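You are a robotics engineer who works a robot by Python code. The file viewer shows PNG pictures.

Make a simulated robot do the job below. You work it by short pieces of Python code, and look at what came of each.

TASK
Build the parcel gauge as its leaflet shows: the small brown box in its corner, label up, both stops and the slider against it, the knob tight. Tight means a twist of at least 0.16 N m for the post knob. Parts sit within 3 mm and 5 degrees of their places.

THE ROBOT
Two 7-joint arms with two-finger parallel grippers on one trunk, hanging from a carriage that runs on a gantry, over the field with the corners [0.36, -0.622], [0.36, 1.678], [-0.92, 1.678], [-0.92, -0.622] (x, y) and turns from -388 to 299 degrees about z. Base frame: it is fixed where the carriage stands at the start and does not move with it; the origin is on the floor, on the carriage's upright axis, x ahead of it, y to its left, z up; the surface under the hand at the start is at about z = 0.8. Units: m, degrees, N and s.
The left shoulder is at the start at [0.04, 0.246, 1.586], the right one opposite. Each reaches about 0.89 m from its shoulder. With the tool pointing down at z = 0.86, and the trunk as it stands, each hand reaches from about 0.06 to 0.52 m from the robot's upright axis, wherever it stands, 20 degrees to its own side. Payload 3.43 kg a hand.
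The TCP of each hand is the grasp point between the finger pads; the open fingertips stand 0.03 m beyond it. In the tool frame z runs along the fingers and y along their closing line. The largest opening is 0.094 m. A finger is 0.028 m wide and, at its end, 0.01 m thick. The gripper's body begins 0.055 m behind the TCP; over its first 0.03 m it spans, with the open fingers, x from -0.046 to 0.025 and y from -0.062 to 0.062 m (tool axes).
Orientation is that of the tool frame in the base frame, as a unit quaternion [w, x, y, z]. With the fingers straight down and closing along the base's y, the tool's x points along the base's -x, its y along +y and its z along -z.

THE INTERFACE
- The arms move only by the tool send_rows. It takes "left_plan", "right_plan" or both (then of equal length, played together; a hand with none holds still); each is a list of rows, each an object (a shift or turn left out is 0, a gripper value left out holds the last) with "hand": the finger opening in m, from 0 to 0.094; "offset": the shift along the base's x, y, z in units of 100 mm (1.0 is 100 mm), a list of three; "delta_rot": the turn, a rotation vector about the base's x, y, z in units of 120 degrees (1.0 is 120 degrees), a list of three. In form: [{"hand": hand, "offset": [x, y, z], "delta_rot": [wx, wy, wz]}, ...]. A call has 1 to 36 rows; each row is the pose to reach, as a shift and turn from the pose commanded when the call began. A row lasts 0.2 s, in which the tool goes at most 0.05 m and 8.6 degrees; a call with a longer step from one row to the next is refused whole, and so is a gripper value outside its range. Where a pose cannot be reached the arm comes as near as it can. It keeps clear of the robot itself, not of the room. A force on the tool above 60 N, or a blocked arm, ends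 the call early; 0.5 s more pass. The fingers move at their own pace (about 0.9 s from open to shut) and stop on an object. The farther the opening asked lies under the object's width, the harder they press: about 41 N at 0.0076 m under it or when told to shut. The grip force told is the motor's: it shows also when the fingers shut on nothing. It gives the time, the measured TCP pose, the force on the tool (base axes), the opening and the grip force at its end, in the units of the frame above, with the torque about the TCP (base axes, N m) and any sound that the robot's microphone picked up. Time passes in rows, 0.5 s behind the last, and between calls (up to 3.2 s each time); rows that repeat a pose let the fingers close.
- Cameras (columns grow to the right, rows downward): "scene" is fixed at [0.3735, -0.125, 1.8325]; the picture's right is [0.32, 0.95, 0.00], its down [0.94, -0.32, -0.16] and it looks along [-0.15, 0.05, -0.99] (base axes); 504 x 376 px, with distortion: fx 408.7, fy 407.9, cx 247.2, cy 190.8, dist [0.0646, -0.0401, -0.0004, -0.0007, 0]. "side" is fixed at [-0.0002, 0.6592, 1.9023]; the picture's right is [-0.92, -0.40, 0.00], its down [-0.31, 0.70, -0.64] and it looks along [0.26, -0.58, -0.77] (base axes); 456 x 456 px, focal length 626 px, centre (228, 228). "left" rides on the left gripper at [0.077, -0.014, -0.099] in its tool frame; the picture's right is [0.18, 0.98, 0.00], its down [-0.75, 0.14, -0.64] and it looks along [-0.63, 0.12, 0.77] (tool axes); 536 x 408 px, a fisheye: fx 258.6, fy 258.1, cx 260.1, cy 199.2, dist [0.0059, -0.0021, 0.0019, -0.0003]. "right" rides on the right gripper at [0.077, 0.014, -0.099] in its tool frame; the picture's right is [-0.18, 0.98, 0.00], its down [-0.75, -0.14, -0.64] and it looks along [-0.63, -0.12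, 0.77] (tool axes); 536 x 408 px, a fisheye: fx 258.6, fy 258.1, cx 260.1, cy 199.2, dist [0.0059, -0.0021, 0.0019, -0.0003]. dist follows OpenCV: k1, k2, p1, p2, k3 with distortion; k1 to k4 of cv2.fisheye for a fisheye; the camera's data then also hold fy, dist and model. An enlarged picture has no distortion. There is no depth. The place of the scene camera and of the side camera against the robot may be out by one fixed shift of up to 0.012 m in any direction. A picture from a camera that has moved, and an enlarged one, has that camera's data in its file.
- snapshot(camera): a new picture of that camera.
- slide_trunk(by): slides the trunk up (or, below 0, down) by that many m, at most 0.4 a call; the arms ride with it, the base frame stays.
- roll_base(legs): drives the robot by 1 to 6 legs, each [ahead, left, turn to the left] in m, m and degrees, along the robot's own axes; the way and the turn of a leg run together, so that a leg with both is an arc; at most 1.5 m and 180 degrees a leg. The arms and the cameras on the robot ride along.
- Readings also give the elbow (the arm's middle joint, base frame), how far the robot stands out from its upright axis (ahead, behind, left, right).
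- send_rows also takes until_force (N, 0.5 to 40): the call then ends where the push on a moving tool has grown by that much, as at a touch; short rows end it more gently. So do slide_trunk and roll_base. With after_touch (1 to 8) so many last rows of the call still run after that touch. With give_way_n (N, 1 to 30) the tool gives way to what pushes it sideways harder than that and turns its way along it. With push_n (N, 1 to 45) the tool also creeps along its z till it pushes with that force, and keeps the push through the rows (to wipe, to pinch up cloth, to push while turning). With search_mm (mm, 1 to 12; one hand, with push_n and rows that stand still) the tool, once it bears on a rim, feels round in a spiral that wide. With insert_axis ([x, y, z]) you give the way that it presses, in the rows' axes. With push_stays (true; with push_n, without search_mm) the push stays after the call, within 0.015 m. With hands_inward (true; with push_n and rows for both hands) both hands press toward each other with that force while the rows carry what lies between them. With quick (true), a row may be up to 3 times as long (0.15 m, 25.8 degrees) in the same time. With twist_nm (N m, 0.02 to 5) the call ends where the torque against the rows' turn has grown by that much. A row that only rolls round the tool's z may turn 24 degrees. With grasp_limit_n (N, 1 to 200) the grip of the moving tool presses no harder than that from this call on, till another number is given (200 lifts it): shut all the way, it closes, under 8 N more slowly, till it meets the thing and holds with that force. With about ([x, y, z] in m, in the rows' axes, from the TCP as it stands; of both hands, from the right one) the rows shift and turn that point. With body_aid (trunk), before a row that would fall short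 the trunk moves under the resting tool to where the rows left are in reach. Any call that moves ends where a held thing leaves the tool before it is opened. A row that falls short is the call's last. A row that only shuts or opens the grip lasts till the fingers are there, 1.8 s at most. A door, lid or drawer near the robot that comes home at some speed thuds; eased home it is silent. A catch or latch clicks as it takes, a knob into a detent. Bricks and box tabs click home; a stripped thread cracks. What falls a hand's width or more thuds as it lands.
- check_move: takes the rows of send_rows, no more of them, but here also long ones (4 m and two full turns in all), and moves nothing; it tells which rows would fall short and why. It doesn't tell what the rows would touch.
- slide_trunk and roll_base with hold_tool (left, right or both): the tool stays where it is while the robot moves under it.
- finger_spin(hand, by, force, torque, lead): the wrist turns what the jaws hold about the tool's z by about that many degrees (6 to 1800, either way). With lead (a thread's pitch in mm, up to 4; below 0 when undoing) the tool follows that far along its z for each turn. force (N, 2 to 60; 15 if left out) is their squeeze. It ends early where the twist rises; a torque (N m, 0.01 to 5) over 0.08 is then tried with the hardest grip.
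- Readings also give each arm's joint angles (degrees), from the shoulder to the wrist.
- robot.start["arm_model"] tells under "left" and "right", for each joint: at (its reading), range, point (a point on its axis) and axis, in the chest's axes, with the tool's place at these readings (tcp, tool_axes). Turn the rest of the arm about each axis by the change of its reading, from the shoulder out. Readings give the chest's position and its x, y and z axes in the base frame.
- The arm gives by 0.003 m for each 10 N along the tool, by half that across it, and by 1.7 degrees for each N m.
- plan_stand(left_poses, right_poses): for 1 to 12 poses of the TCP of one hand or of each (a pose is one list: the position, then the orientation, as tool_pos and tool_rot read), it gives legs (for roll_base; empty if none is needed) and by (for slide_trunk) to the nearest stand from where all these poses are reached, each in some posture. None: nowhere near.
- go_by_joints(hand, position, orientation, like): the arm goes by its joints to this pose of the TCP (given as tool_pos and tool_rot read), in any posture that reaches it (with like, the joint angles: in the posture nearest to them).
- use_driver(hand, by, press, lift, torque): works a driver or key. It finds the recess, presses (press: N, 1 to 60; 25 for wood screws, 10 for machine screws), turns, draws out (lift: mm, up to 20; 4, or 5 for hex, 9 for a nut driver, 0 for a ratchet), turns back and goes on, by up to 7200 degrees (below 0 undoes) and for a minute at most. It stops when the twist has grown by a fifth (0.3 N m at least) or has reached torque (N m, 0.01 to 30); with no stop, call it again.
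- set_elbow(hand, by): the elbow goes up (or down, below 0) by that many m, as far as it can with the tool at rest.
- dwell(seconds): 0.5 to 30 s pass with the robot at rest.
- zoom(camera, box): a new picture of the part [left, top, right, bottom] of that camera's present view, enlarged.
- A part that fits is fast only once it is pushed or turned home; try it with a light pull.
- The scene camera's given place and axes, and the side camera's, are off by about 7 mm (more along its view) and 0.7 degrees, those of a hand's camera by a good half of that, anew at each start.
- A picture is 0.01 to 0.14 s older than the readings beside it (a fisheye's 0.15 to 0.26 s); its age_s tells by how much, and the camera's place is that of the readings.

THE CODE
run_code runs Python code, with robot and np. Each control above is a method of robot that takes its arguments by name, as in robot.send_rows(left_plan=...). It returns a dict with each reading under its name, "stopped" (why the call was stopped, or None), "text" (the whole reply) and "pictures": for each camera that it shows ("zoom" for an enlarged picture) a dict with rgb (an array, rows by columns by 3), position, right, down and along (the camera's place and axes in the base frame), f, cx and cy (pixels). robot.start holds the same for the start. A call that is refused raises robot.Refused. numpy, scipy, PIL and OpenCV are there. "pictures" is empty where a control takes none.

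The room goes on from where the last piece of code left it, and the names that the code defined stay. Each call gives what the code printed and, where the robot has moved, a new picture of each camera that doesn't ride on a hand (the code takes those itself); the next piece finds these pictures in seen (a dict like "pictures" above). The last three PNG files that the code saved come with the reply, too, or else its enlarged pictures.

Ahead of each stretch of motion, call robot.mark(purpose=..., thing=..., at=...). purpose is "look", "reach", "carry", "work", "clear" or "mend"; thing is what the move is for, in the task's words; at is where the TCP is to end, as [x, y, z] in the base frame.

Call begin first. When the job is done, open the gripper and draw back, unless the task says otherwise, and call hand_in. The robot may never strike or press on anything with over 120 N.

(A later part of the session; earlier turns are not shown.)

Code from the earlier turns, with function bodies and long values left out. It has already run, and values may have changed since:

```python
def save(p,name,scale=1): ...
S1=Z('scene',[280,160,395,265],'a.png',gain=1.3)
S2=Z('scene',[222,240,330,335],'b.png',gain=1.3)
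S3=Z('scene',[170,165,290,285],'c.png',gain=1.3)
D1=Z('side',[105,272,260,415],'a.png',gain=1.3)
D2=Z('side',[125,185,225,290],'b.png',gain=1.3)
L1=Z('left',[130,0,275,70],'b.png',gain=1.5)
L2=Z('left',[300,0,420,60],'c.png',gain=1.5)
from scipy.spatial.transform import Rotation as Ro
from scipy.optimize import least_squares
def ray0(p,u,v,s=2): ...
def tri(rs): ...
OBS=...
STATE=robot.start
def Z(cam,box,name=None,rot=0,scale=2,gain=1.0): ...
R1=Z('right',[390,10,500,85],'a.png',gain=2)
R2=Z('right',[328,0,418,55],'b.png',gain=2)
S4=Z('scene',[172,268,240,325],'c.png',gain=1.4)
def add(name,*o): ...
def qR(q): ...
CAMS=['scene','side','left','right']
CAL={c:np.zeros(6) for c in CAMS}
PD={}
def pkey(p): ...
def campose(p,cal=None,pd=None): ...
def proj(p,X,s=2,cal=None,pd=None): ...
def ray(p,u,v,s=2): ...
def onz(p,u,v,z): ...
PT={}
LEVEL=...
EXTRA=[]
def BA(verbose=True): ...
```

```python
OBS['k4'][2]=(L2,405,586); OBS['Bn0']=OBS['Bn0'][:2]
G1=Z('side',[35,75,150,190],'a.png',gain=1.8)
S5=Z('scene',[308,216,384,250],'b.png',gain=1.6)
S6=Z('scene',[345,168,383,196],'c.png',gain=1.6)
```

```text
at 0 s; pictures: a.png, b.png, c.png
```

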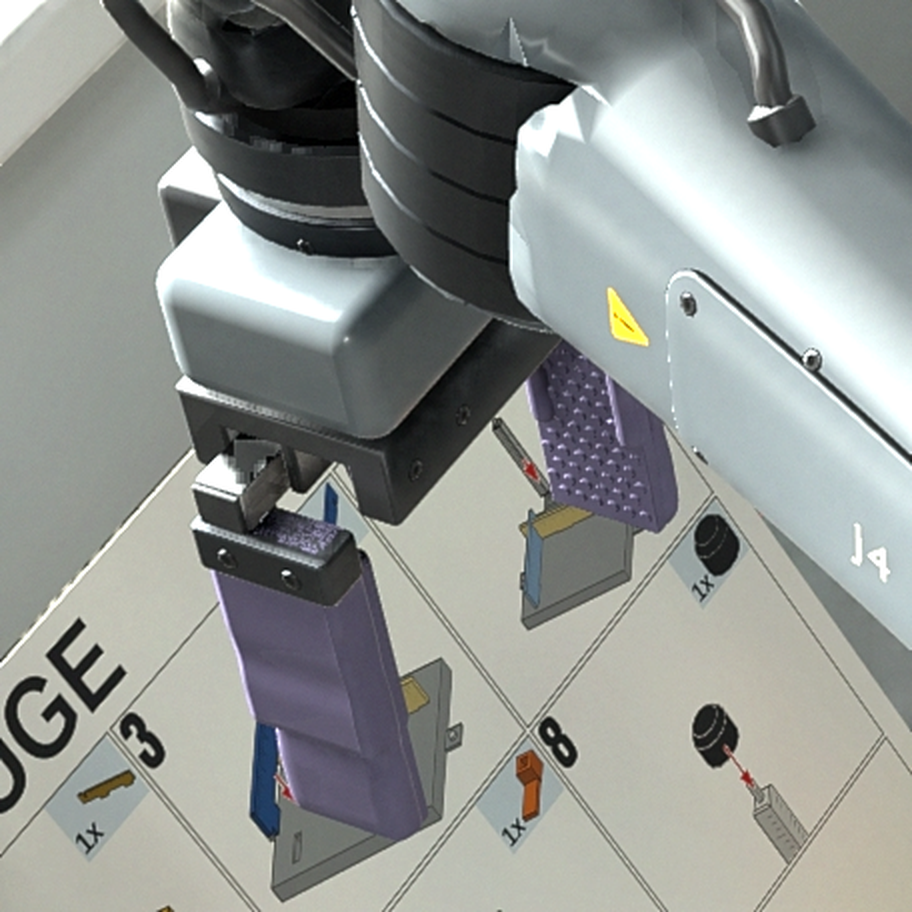

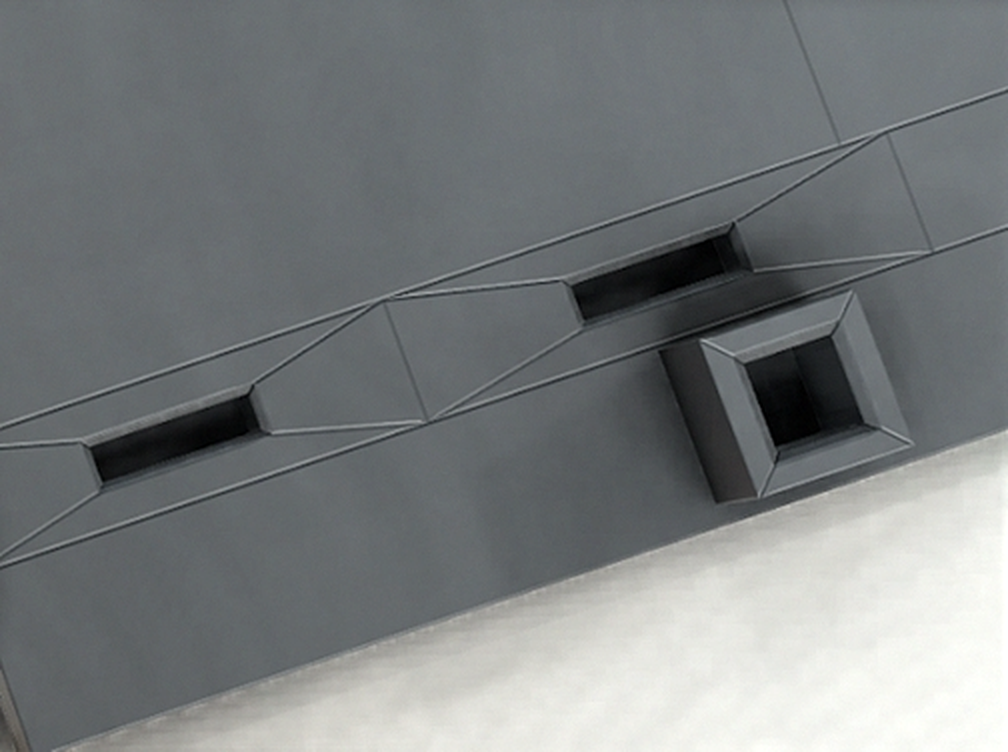

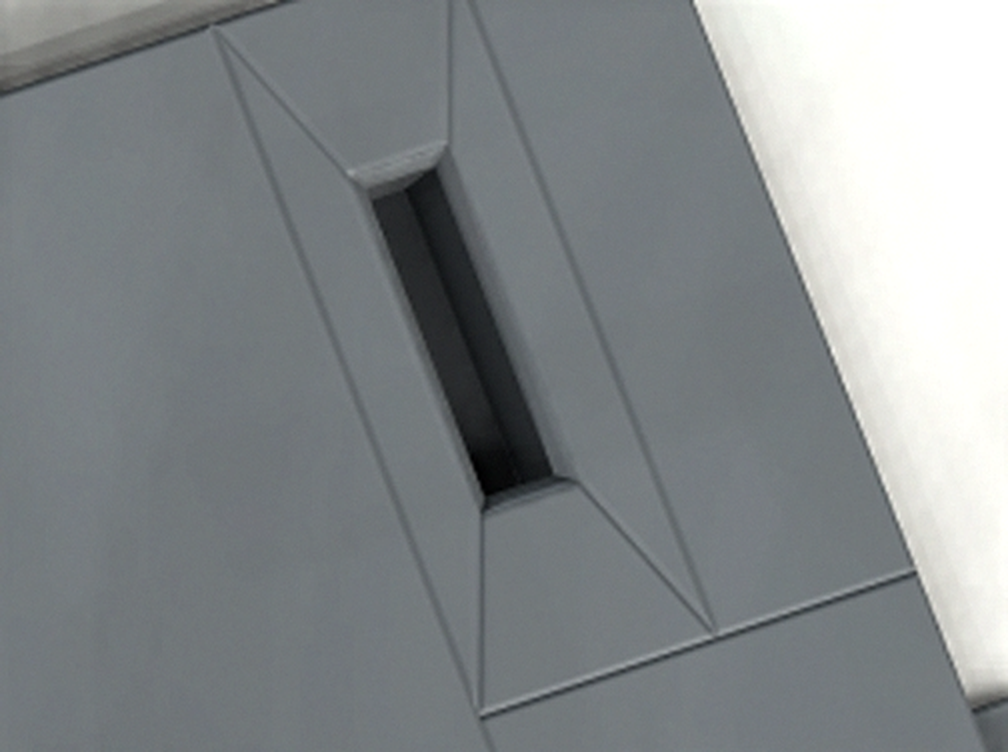

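```python
add('m1',(S5,386,298)); add('m2',(S5,428,421)); add('m3',(S5,887,131)); add('m4',(S5,931,252)); add('m5',(S6,481,716)); add('m6',(S6,716,636))
add('k1',(S5,700,339)); add('k2',(S5,852,290)); add('k3',(S5,913,445)); add('k4',(S5,759,497))
BA(False)
zb=PT['m1'][2]
for nm,p,cs in (('Y1',S5,[(82,442),(252,384),(270,433),(100,490)]),('Y2',S5,[(565,280),(735,222),(752,270),(583,328)]),('B',S6,[(350,175),(446,143),(576,481),(483,513)])):
    c=np.array([onz(p,u,v,zb) for u,v in cs]); print(nm,c.mean(0),c.max(0)-c.min(0))
c=np.array([onz(S5,u,v,0.839) for u,v in [(745,362),(832,334),(866,423),(776,447)]]); print('sock',c.mean(0),c)
# finger tips of the left hand
tp=np.array(STATE['left_tool_pos']); Rt=qR(STATE['left_tool_rot'])
for y in (-.047,.047):
    for x in (-.014,.014): print(x,y,proj(G1,tp+Rt@np.array([x,y,.03])))
F1=Z('left',[150,125,210,185],'a.png',gain=1.8); F2=Z('left',[320,150,380,210],'b.png',gain=1.8)
for y,p in ((-.047,F1),(.047,F2)):
    for x in (-.014,.014): print(x,y,proj(p,tp+Rt@np.array([x,y,.03])))
```

```text
rms px 1.4426981941847095
scene [ 7.6093  2.3531 -5.3448] [ 0.4053 -0.198  -0.2688]
side [-9.8884  9.5635  4.5441] [ 0.0225 -0.1696 -0.1321]
left [-0.4231 -2.1924 -0.823 ] [ 0.1072 -0.0838  0.2806]
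right [-0.8245  1.2511 -0.6205] [-0.069   0.1361 -0.1183]
Y1 [0.3812 0.0714 0.8138] [0.0096 0.0338 0.    ]
Y2 [0.3812 0.1675 0.8138] [0.0096 0.0341 0.    ]
B [0.2774 0.2204 0.8138] [0.0345 0.0098 0.    ]
sock [0.4093 0.178  0.839 ] [[0.4009 0.1696 0.839 ]
 [0.4011 0.1865 0.839 ]
 [0.4181 0.1865 0.839 ]
 [0.417  0.1694 0.839 ]]
-0.014 -0.047 [574.8103 496.0395]
0.014 -0.047 [682.5593 530.3421]
-0.014 0.047 [347.8478 766.9793]
0.014 0.047 [459.6077 804.9168]
-0.014 -0.047 [653.8881 823.6758]
0.014 -0.047 [644.6464 147.0277]
-0.014 0.047 [182.5345 751.7468]
0.014 0.047 [453.6535 165.3708]
at 0 s; pictures: a.png, b.png
```

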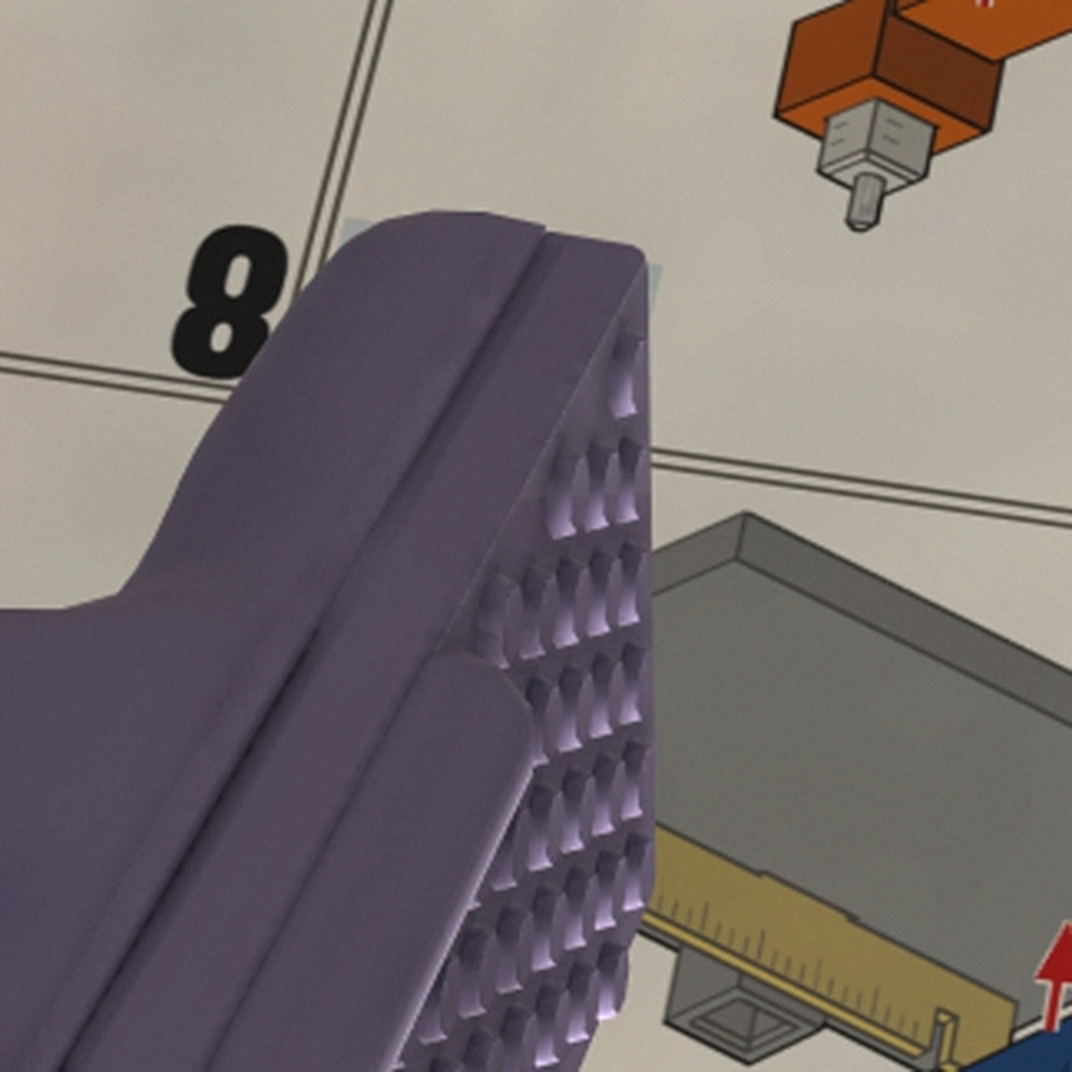

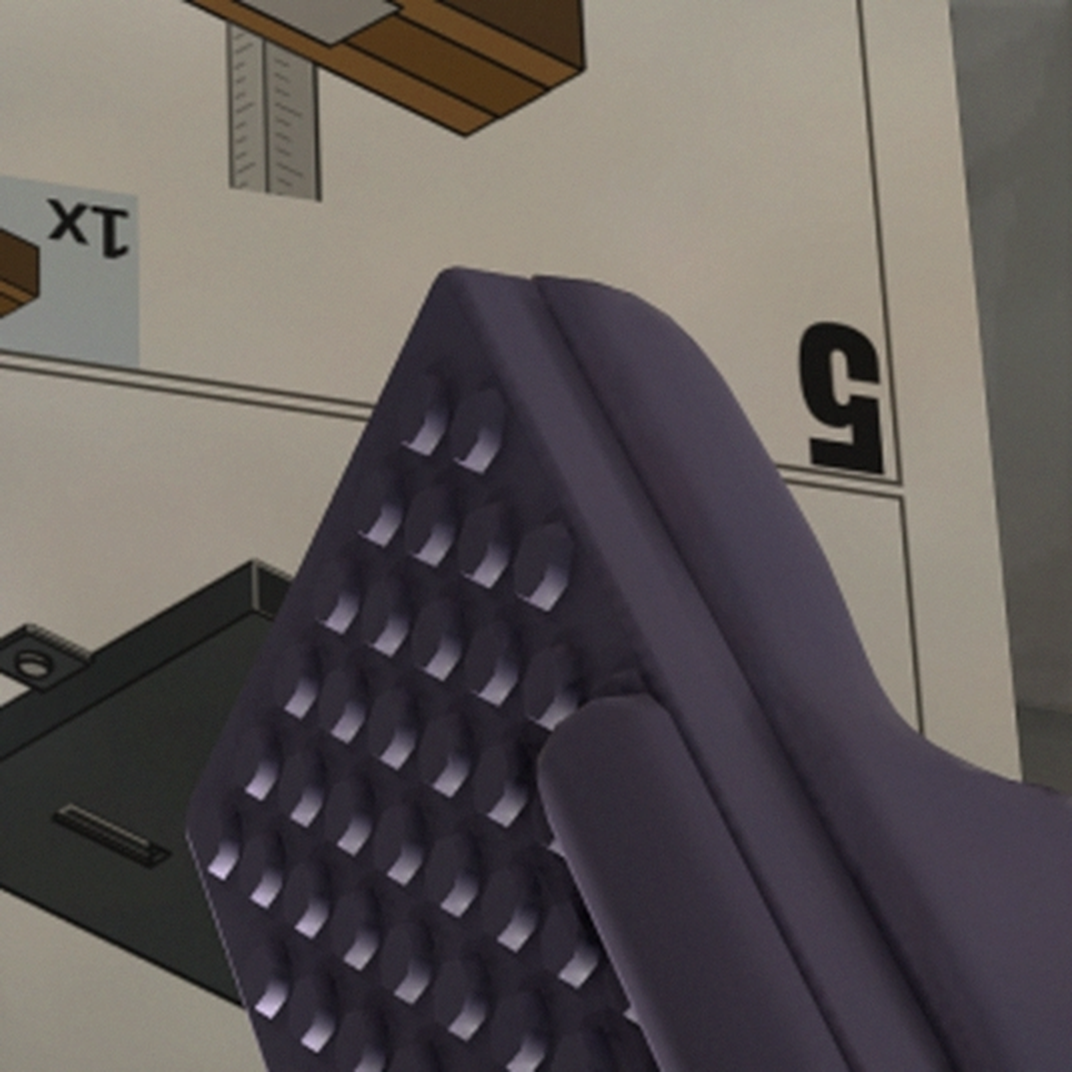

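```python
R0=np.diag([-1.,1,-1])
def Ryaw(a): return Ro.from_euler('z',a,degrees=True).as_matrix()@R0
def Rq(R):
    q=Ro.from_matrix(R).as_quat(); return [float(q[3]),float(q[0]),float(q[1]),float(q[2])]
def pose(p,a): return [float(x) for x in p]+Rq(Ryaw(a))
P=[pose([.5,-.09,.855],-90),pose([.381,.125,.855],-90),pose([.45,-.078,.855],-90),pose([.33,.22,.855],0),pose([.428,-.246,.92],-22),pose([.428,-.246,.98],-22),pose([.41,.178,1.0],0),pose([.38,-.14,.85],-6),pose([.204,-.146,.86],8),pose([.3,-.219,.835],26),pose([.2,.006,.83],0)]
r=robot.plan_stand(left_poses=P); print(r['text'])
r=robot.plan_stand(right_poses=P); print(r['text'])
import inspect
print([m for m in dir(robot) if not m.startswith('_')])
# leaflet extent
for k in ['A','B','C','D','Ye0','Ye1','Yn0','Yn1','Be0','Be1','Bn0','Bn1','pt']: print(k,PT[k])
print('leaflet foot',onz(L1,176,742,0.798),onz(D2,405,92,0.798))
print('rack wall',tri([ray(S2,857,381),ray(D2,165,711),ray(L1,977,706)]),tri([ray(S2,800,221),ray(D2,346,775),ray(L1,1017,465)]))
```

```text
legs: [[0.15, -0.15, 0.0]]
by: -0.1
legs: [[0.15, 0.15, 0.0]]
by: -0.1
['Refused', 'start']
A [0.2423 0.0264 0.8135]
B [0.2427 0.2526 0.8135]
C [0.4281 0.0266 0.8135]
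D [0.4282 0.2528 0.8138]
Ye0 [ 0.4985 -0.1796  0.8425]
Ye1 [0.5006 0.0211 0.8427]
Yn0 [ 0.5005 -0.0044  0.8424]
Yn1 [0.5009 0.003  0.8426]
Be0 [ 0.4485 -0.1541  0.8428]
Be1 [ 0.4503 -0.0031  0.8427]
Bn0 [ 0.4484 -0.1356  0.8428]
Bn1 [ 0.4487 -0.1283  0.8428]
pt [ 0.4275 -0.2464  0.9465]
leaflet foot [ 0.544  -0.1957  0.798 ] [ 0.5452 -0.1964  0.798 ]
rack wall (array([0.4938, 0.0263, 0.8194]), [np.float64(0.8), np.float64(0.1), np.float64(0.7)]) (array([0.4438, 0.0265, 0.821 ]), [np.float64(0.1), np.float64(0.1), np.float64(0.2)])
at 0 s; pictures: scene, side
```

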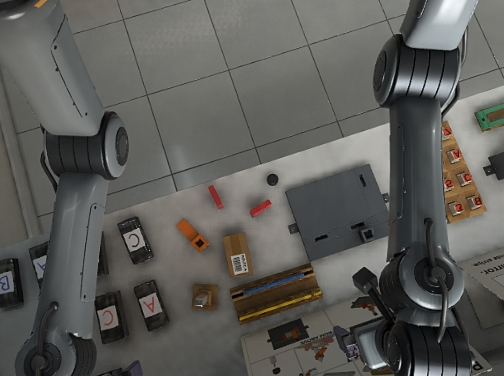

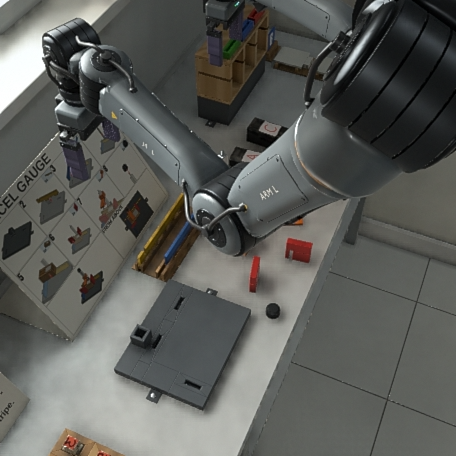

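```python
Q1=Z('side',[170,0,300,130],'a.png',gain=1.6)
Q2=Z('right',[30,85,250,240],'b.png',gain=1.8)
```

```text
at 0 s; pictures: a.png, b.png
```

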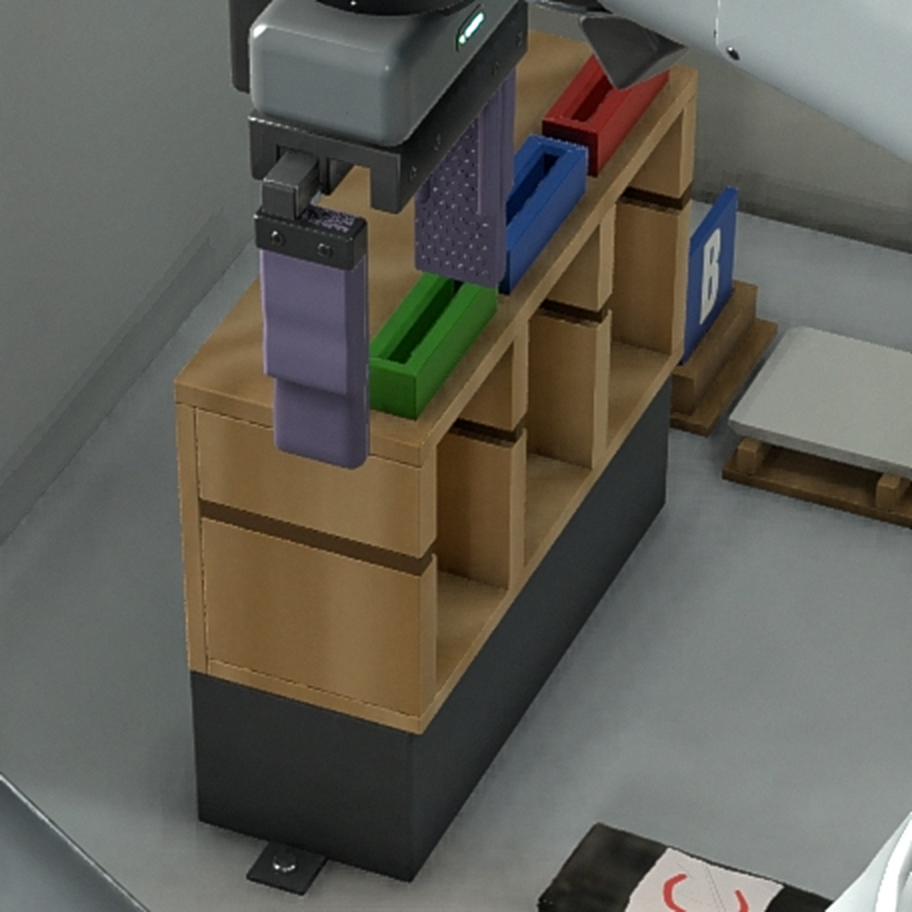

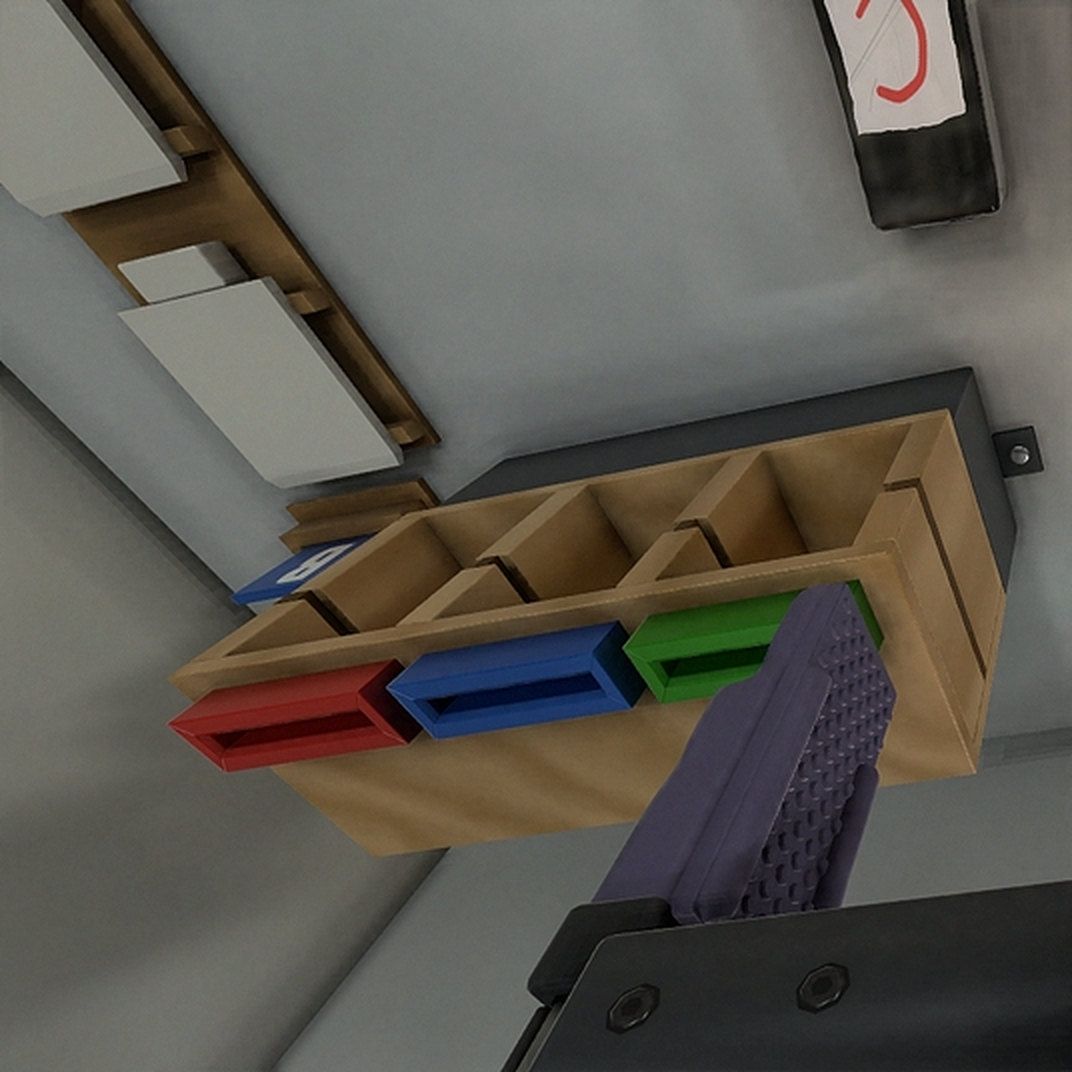

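```python
def T(*o):
    x,e=tri([ray(*a) for a in o]); return x,[float(a) for a in e]
print(T((Q1,419,447),(Q2,894,539)),T((Q1,176,383),(Q2,976,773)),T((Q1,697,68),(Q2,172,680)),T((Q1,589,140),(Q2,168,724)))
print('wall side',onz(Q1,900,250,0.798),onz(Q2,100,470,0.798),'back',onz(Q1,100,420,.798))
add('so1',(Q1,419,447),(Q2,894,539)); add('so2',(Q1,176,383),(Q2,976,773)); add('so3',(Q1,697,68),(Q2,172,680)); add('so4',(Q1,412,881),(Q2,971,367)); add('so5',(Q1,285,861),(Q2,1021,455))
BA(False)
tp=np.array(STATE['right_tool_pos']); Rt=qR(STATE['right_tool_rot'])
for y in (-.047,.047):
    for x in (-.014,.014): print(x,y,proj(Q1,tp+Rt@np.array([x,y,.03])))
```

```text
(array([ 0.511 , -0.4764,  0.9961]), [1.3, 1.3]) (array([ 0.606 , -0.4799,  0.9939]), [0.7, 0.7]) (array([ 0.5301, -0.7803,  0.9647]), [1.2, 1.2]) (array([0.2717, 0.0004, 1.4508]), [5.7, 5.7])
wall side [ 0.4908 -0.9442  0.798 ] [ 0.4855 -0.9473  0.798 ] back [ 0.7531 -0.6929  0.798 ]
rms px 1.5035245626827511
 out Ye0 scene [1.4642 4.2906]
scene [ 8.5522  3.9561 -5.8441] [ 0.5175 -0.2567 -0.2172]
side [-3.7416  9.8071  3.8438] [-0.0003 -0.4125  0.028 ]
left [-0.6273 -2.4517 -0.5103] [ 0.1331 -0.0941  0.3218]
right [-0.3861  1.6696 -0.6795] [ 0.0579 -0.0103 -0.1539]
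-0.014 -0.047 [419.0846 267.2207]
0.014 -0.047 [499.3194 287.4114]
-0.014 0.047 [295.4306 427.915 ]
0.014 0.047 [378.2486 449.8076]
at 0 s; pictures: none, as the robot has not moved
```

```python
LEVEL.append(['so1','so2','so3'])
def upd(r,show=True):
    global STATE
    STATE=r
    if show:
        keep=[l for l in r['text'].split('\n') if not l.startswith(('right_','chest axes','stands out','robot x','trunk travel','left_elbow'))]
        print(' | '.join(keep)); 
        if r.get('stopped'): print('STOPPED',r['stopped'])
    return r
robot.mark(purpose='reach',thing='yellow rail',at=[0.4994,-0.096,0.856])
r=upd(robot.roll_base(legs=[[0,-0.17,0]])); 
r=upd(robot.slide_trunk(by=-0.10,hold_tool='right')); print(r['text'])
r=robot.snapshot(camera='left'); save(r['pictures']['left'],'a.png',2)
```

```text
time_s: 1.7 | left_tool_pos: [0.5335, -0.1371, 1.1628] | left_tool_rot: [0.0, 0.001, 1.0, 0.0] | left_contact_force: [-0.7, 0.3, -0.2] | left_torque: [0.04, -0.05, -0.01] | left_grip_width: 0.0939 | left_grasp_force: 0.0 | left_joint angles: [24.7, -9.9, -22.0, 77.3, 2.6, -103.8, 21.5] | chest position: [0.0005, -0.1686, 1.5863]
time_s: 2.2 | left_tool_pos: [0.5338, -0.1373, 1.161] | left_tool_rot: [0.0, 0.001, 1.0, 0.0] | left_contact_force: [1.0, -0.2, 0.5] | left_torque: [-0.02, 0.0, -0.03] | left_grip_width: 0.0939 | left_grasp_force: 0.1 | left_joint angles: [24.6, -9.9, -22.0, 77.2, 2.6, -103.6, 21.5] | right hand out of reach, approached as far as the arm can: row 1 | chest position: [0.0004, -0.1691, 1.5863]
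time_s: 2.2
left_tool_pos: [0.5338, -0.1373, 1.161]
left_tool_rot: [0.0, 0.001, 1.0, 0.0]
left_contact_force: [1.0, -0.2, 0.5]
left_torque: [-0.02, 0.0, -0.03]
left_grip_width: 0.0939
left_grasp_force: 0.1
left_joint angles: [24.6, -9.9, -22.0, 77.2, 2.6, -103.6, 21.5]
left_elbow: [0.2068, 0.005, 1.2963]
right_tool_pos: [0.4875, -0.5798, 1.1099]
right_tool_rot: [0.0, 0.001, 1.0, 0.001]
right_contact_force: [0.2, -0.2, 1.0]
right_torque: [0.04, -0.02, -0.02]
right_grip_width: 0.0941
right_grasp_force: 0.0
right_joint angles: [13.9, 4.8, 19.8, 85.6, -0.9, -100.3, -19.4]
right_elbow: [0.1502, -0.4559, 1.2632]
right hand out of reach, approached as far as the arm can: row 1
trunk travel left (down, up): [-0.738, 0.043]
robot x, y, heading: [0.0005, -0.1721, -0.4]
stands out: [0.583, 0.094, 0.313, 0.472]
chest position: [0.0004, -0.1691, 1.5863]
chest axes: [[1.0, -0.002, 0.0], [0.002, 1.0, 0.0], [0.0, 0.0, 1.0]]
at 2 s; pictures: scene, side, a.png
```

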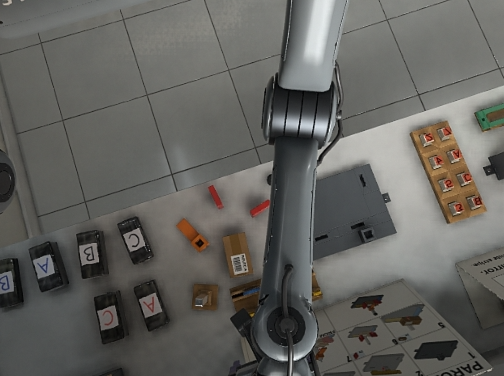

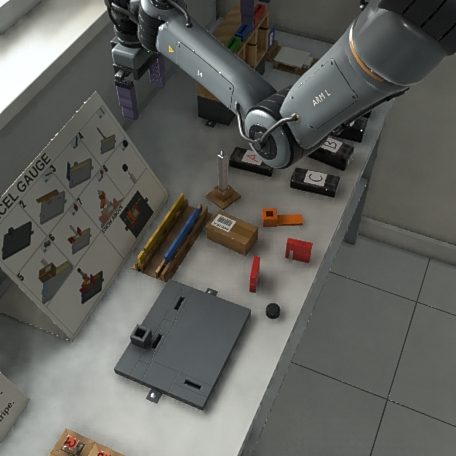

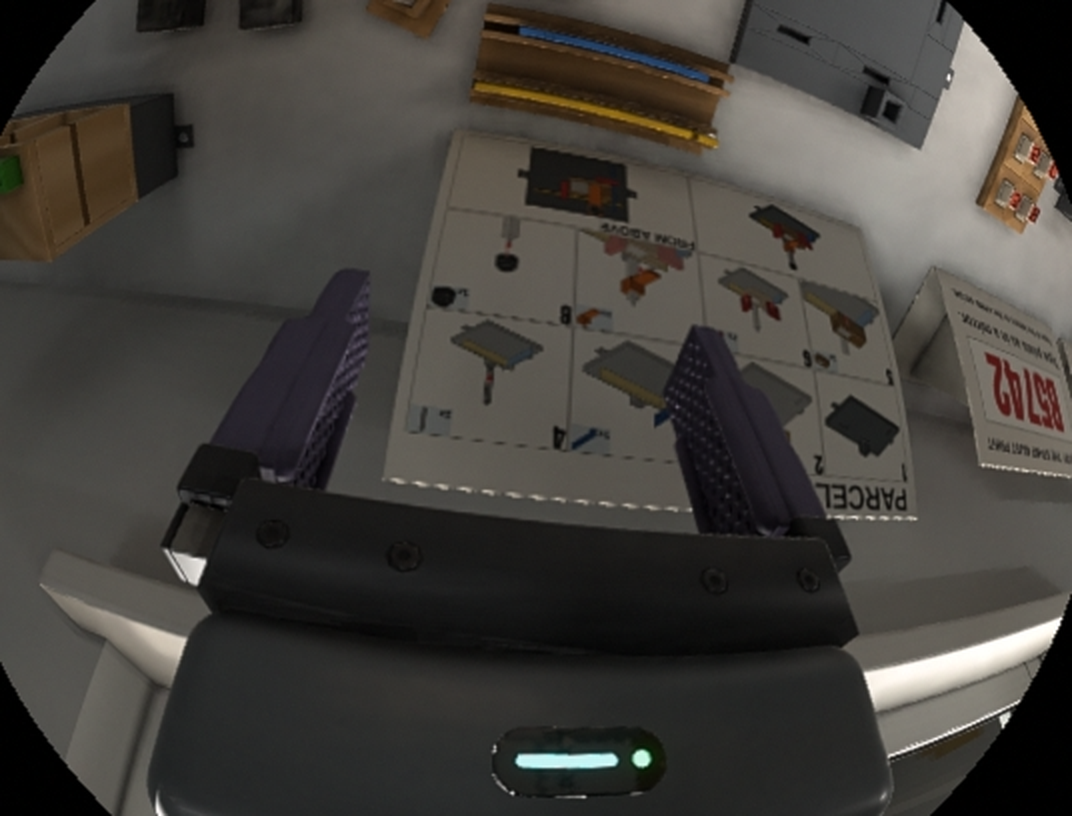

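```python
def row(dp,dr=(0,0,0),h=None):
    d={'offset':[float(x)*10 for x in dp],'delta_rot':[float(x)/120 for x in dr]}
    if h is not None: d['hand']=float(h)
    return d
print(robot.check_move(right_plan=[row([0,0,.02]),row([0,0,.05]),row([0,0,.1])])['text'])
print(robot.check_move(right_plan=[row([-.12,0,0])])['text'])
tp=np.array(STATE['left_tool_pos'])
print(robot.check_move(left_plan=[row(np.array([.5,-.096,.95])-tp,[0,0,-90]),row(np.array([.5,-.096,.855])-tp,[0,0,-90])])['text'])
L3=Z('left',[228,0,372,80],'a.png',gain=1.5)
L4=Z('left',[365,0,480,80],'b.png',gain=1.5)
D4=Z('side',[195,140,320,265],'c.png',gain=1.4)
```

```text
right hand would fall short: row 2, 3 (row 2: the arm would meet the robot's body; short by 0.01 m and 0.0 degrees; another posture of the arm reaches the last pose; with body_aid the robot looks for a place from which the rows are in reach)
every row is in reach
left hand would fall short: row 2 (row 2: the arm is stretched; short by 0.035 m and 0.0 degrees; the last pose is in reach with the trunk moved by -0.15 m; with body_aid the robot looks for a place from which the rows are in reach)
at 2 s; pictures: scene, side, a.png, b.png, c.png
```

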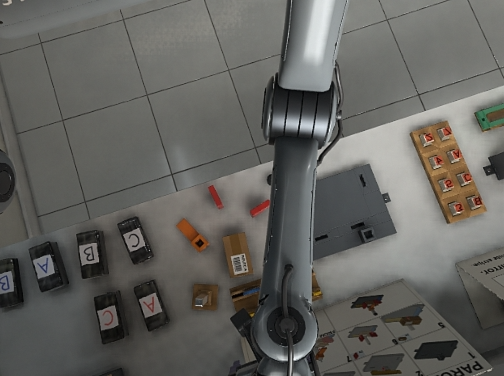

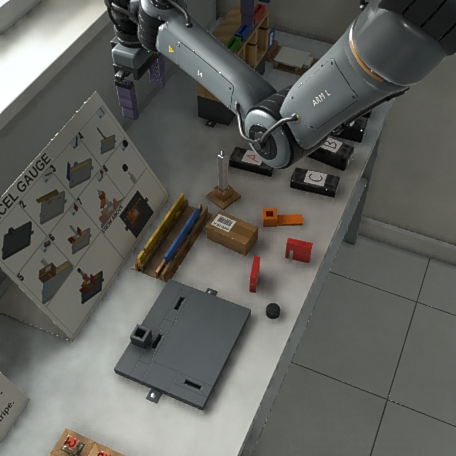

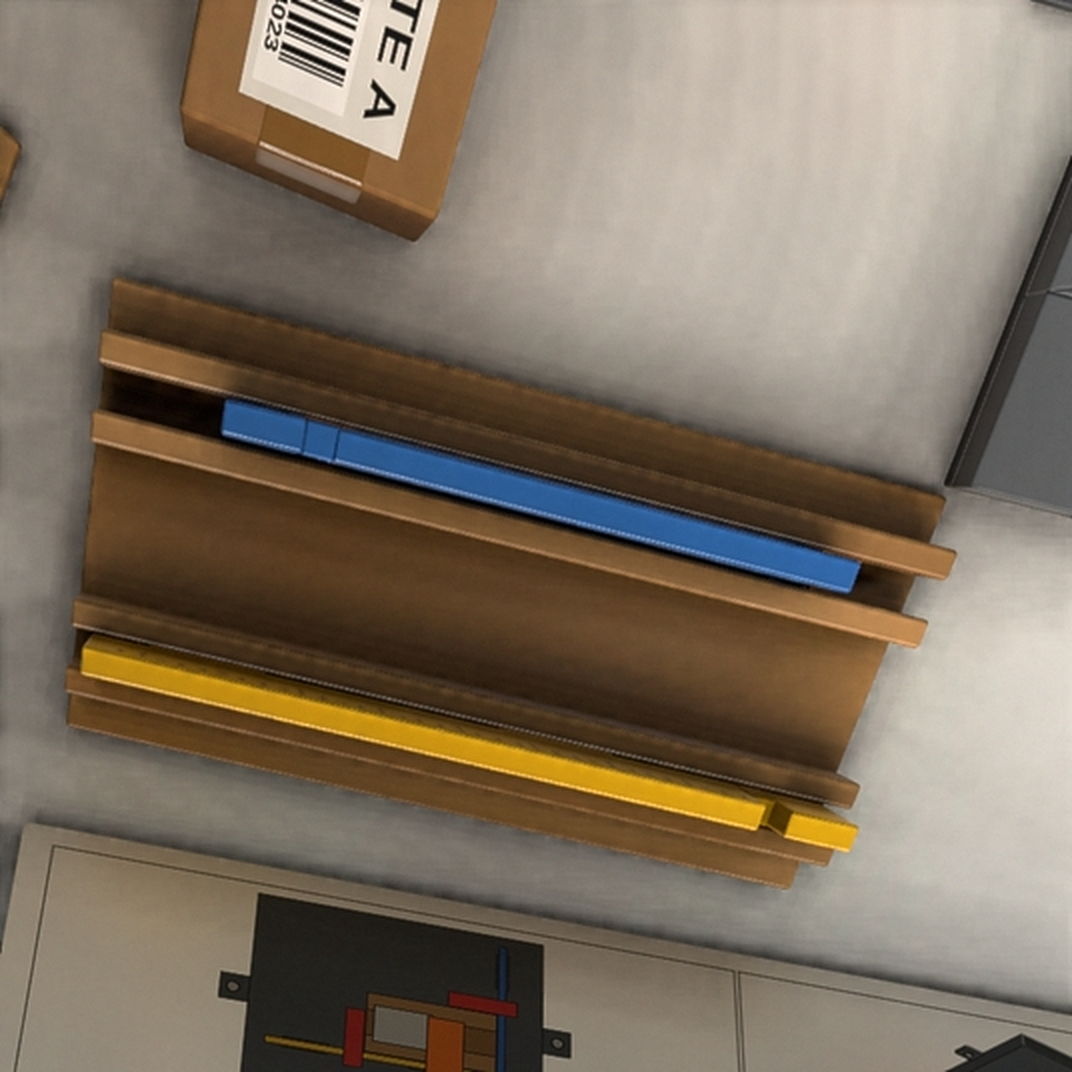

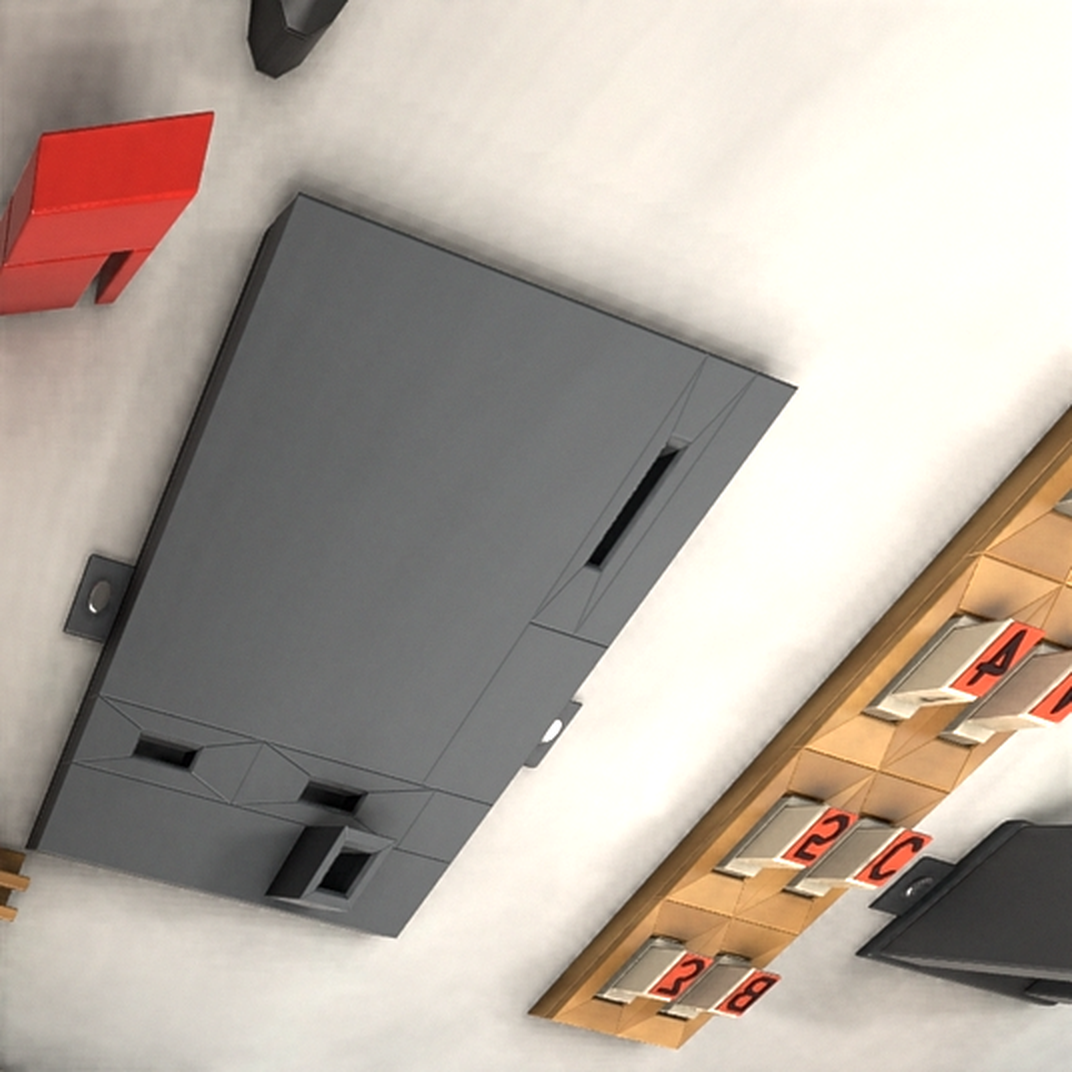

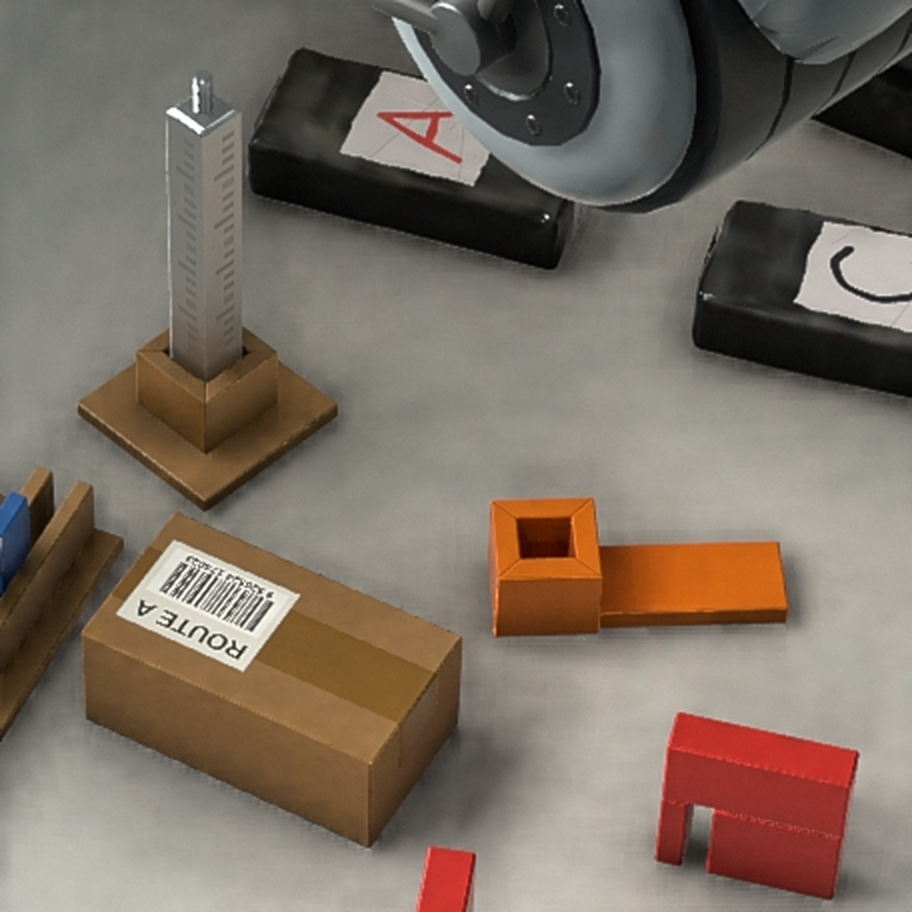

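```python
add('Be0',(L3,224,417)); add('Be1',(L3,856,578)); add('Bn0',(L3,305,437)); add('Bn1',(L3,337,446))
add('Ye0',(L3,82,661)); add('Ye1',(L3,854,838)); add('Yn0',(L3,762,817)); add('Yn1',(L3,788,824))
add('lb3',(L3,399,160),(D4,116,615)); add('lb4',(L3,239,92),(D4,174,540)); add('lb1',(D4,300,595)); add('lb2',(D4,245,671))
add('bx3',(L3,437,218),(D4,83,631)); add('bx4',(L3,180,105),(D4,176,513)); add('bx1',(D4,462,636)); add('bx2',(D4,370,764))
add('rk1',(L3,113,279),(D4,124,538)); add('rk2',(L3,67,725)); add('rk3',(L3,790,889))
add('A',(L4,301,193)); add('B',(L4,797,387)); add('D',(L4,396,938)); add('m7',(L4,101,696)); add('m8',(L4,74,762)); add('m1',(L4,263,741)); add('m2',(L4,231,804)); add('m3',(L4,433,790)); add('m4',(L4,397,848)); add('m5',(L4,531,622)); add('m6',(L4,573,635))
add('r2b',(L4,213,112)); add('r2c',(L4,197,188)); add('r2a',(L4,42,134)); add('r2d',(L4,31,213))
add('pt',(D4,202,76)); add('sl1',(D4,602,576)); add('sl2',(D4,497,577)); add('sl3',(D4,491,500)); add('sl4',(D4,593,498))
add('h2',(D4,205,500)); add('h1',(D4,337,406)); add('h3',(D4,78,406))
add('p1',(D4,236,111)); add('p2',(D4,200,137)); add('p3',(D4,165,112))
add('sa1',(D4,786,609),(S3,216,334)); add('sa2',(D4,779,542),(S3,165,380))
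BA()
tp=np.array(STATE['left_tool_pos'])
for z in (1.10,1.13,1.16):
    print(z,robot.check_move(left_plan=[row(np.array([.41,.178,z])-tp)])['text'])
```

```text
rms px 1.5524368114330558
 out Ye0 scene [0.793  4.9425]
 out so1 side [3.4608 3.1362]
scene [ 8.5949  3.2877 -3.6265] [ 0.4237 -0.2181 -0.1659]
side [-5.0203  8.4073  7.4092] [-0.0084 -0.4055  0.0336]
left [-0.6227 -2.0764 -0.6357] [ 0.0703 -0.1359  0.267 ]
right [-0.2613  1.5135 -1.0764] [-0.0193  0.0133 -0.0281]
A [0.2434 0.0265 0.8144]
B [0.2437 0.2519 0.8144]
C [0.4288 0.0263 0.8144]
D [0.4291 0.2519 0.8146]
k1 [0.3952 0.1619 0.8422]
k2 [0.3956 0.1914 0.8424]
k3 [0.4252 0.1913 0.8425]
k4 [0.4251 0.1618 0.8422]
m1 [0.3702 0.1167 0.8146]
m2 [0.3938 0.1165 0.8145]
m3 [0.3704 0.217  0.8145]
m4 [0.3942 0.2167 0.8145]
m5 [0.3139 0.2081 0.8144]
m6 [0.3137 0.2318 0.8144]
scr1 [0.3387 0.0136 0.8024]
scr2 [0.3389 0.2642 0.8025]
Ye1 [0.501  0.0206 0.8434]
Ye0 [ 0.4987 -0.1797  0.8432]
Yn1 [0.5013 0.0025 0.8433]
Yn0 [ 0.5009 -0.0048  0.8432]
Be1 [ 0.4508 -0.0035  0.8434]
Be0 [ 0.4487 -0.154   0.8435]
Bn0 [ 0.4488 -0.1356  0.8435]
Bn1 [ 0.449  -0.1283  0.8435]
r1a [ 0.1796 -0.1557  0.8517]
r1b [ 0.1775 -0.1428  0.8519]
r1c [ 0.2303 -0.1351  0.8518]
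r1d [ 0.2323 -0.1483  0.8517]
r2a [ 0.2674 -0.0772  0.8519]
r2b [ 0.2545 -0.0253  0.8517]
r2c [ 0.2665 -0.0218  0.8516]
r2d [ 0.2799 -0.0739  0.8516]
knob [0.2032 0.0062 0.8171]
bx1 [ 0.3047 -0.1603  0.8382]
bx2 [ 0.3107 -0.1048  0.8381]
bx3 [ 0.4098 -0.1157  0.8384]
bx4 [ 0.4033 -0.1711  0.8384]
lb1 [ 0.3552 -0.1551  0.8389]
lb2 [ 0.3589 -0.1212  0.8388]
lb3 [ 0.403  -0.1259  0.8388]
lb4 [ 0.3994 -0.1598  0.8389]
sl1 [ 0.2786 -0.2109  0.8243]
sl2 [ 0.3073 -0.197   0.8244]
sl3 [ 0.3214 -0.2255  0.8243]
sl4 [ 0.2923 -0.2392  0.8245]
pt [ 0.4276 -0.2459  0.9467]
p1 [ 0.4172 -0.2505  0.932 ]
p2 [ 0.4231 -0.2357  0.9318]
p3 [ 0.4381 -0.2416  0.9318]
p4 [ 0.4321 -0.2564  0.9321]
h1 [ 0.3888 -0.263   0.8012]
h2 [ 0.4107 -0.2075  0.8016]
h3 [ 0.4663 -0.2296  0.801 ]
h4 [ 0.4444 -0.2854  0.8012]
m7 [0.3702 0.0267 0.8141]
m8 [0.3942 0.0265 0.8144]
rk1 [ 0.4286 -0.1839  0.8002]
rk2 [ 0.5181 -0.1853  0.7996]
rk3 [0.5212 0.0255 0.7996]
so1 [ 0.5116 -0.4775  0.9942]
so2 [ 0.6058 -0.4799  0.994 ]
so3 [ 0.5144 -0.7337  0.994 ]
so4 [ 0.5185 -0.4813  0.7979]
so5 [ 0.5641 -0.4674  0.8029]
sa1 [ 0.2266 -0.2386  0.8029]
sa2 [ 0.2379 -0.2635  0.8032]
1.1 left hand would fall short: row 1 (row 1: the arm would meet the robot's body; short by 0.129 m and 0.0 degrees; another posture of the arm reaches the last pose; with body_aid the robot looks for a place from which the rows are in reach)
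1.13 left hand would fall short: row 1 (row 1: the arm would meet the robot's body; short by 0.178 m and 0.0 degrees; another posture of the arm reaches the last pose; with body_aid the robot looks for a place from which the rows are in reach)
1.16 left hand would fall short: row 1 (row 1: the arm would meet the robot's body; short by 0.204 m and 0.0 degrees; another posture of the arm reaches the last pose; with body_aid the robot looks for a place from which the rows are in reach)
at 2 s; pictures: scene, side
```

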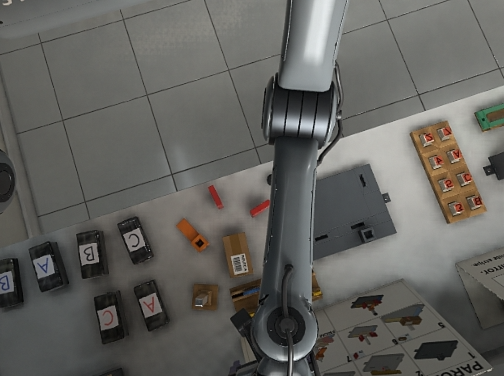

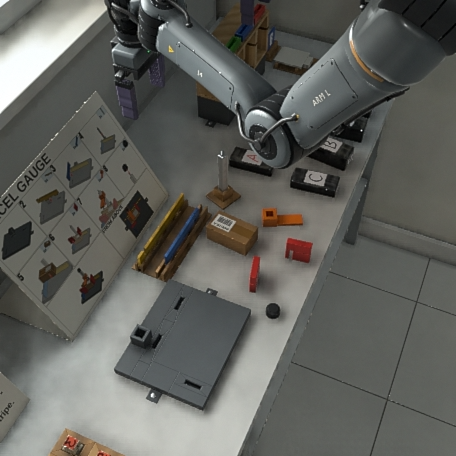

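```python
def chk(*poses):
    tp=np.array(STATE['left_tool_pos']); Rt=qR(STATE['left_tool_rot'])
    rows=[row(np.array(p)-tp,np.degrees(Ro.from_matrix((Ryaw(a) if np.isscalar(a) else a)@Rt.T).as_rotvec())) for p,a in poses]
    return robot.check_move(left_plan=rows)['text'][:170]
for a in (0,-90,90):
  for z in (1.04,1.07,1.10,1.13):
    print(a,z,chk(([.45,-.1,1.0],a),([.41,.178,1.0],a),([.41,.178,z],a)))
for dz in (0.05,0.07,0.09):
    print(dz,chk(([.5,-.096,1.0],-90),([.5,-.096,.855+dz],-90)))
    print(dz,chk(([.43,-.24,1.05],-20),([.428,-.246,.915+dz],-20)))
    print(dz,chk(([.3,-.2,1.05],26),([.3,-.219,.835+dz],26)))
    print(dz,chk(([.3,-.1,1.0],0),([.2,.006,.9+dz],0)))
```

```text
0 1.04 every row is in reach
0 1.07 every row is in reach
0 1.1 left hand would fall short: row 3 (row 3: the arm would meet the robot's body; short by 0.009 m and 0.0 degrees; another posture of the arm reaches the last pose; with bo
0 1.13 left hand would fall short: row 3 (row 3: the arm would meet the robot's body; short by 0.04 m and 0.0 degrees; another posture of the arm reaches the last pose; with bod
-90 1.04 every row is in reach
-90 1.07 every row is in reach
-90 1.1 every row is in reach
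-90 1.13 every row is in reach
90 1.04 every row is in reach
90 1.07 every row is in reach
90 1.1 every row is in reach
90 1.13 every row is in reach
0.05 every row is in reach
0.05 left hand would fall short: row 1, 2 (row 1: the arm would meet the robot's body; short by 0.124 m and 14.0 degrees; another posture of the arm reaches the last pose; wit
0.05 every row is in reach
0.05 every row is in reach
0.07 every row is in reach
0.07 left hand would fall short: row 1, 2 (row 1: the arm would meet the robot's body; short by 0.124 m and 14.0 degrees; another posture of the arm reaches the last pose; wit
0.07 every row is in reach
0.07 every row is in reach
0.09 every row is in reach
0.09 left hand would fall short: row 1, 2 (row 1: the arm would meet the robot's body; short by 0.124 m and 14.0 degrees; another posture of the arm reaches the last pose; wit
0.09 every row is in reach
0.09 every row is in reach
at 2 s; pictures: scene, side
```

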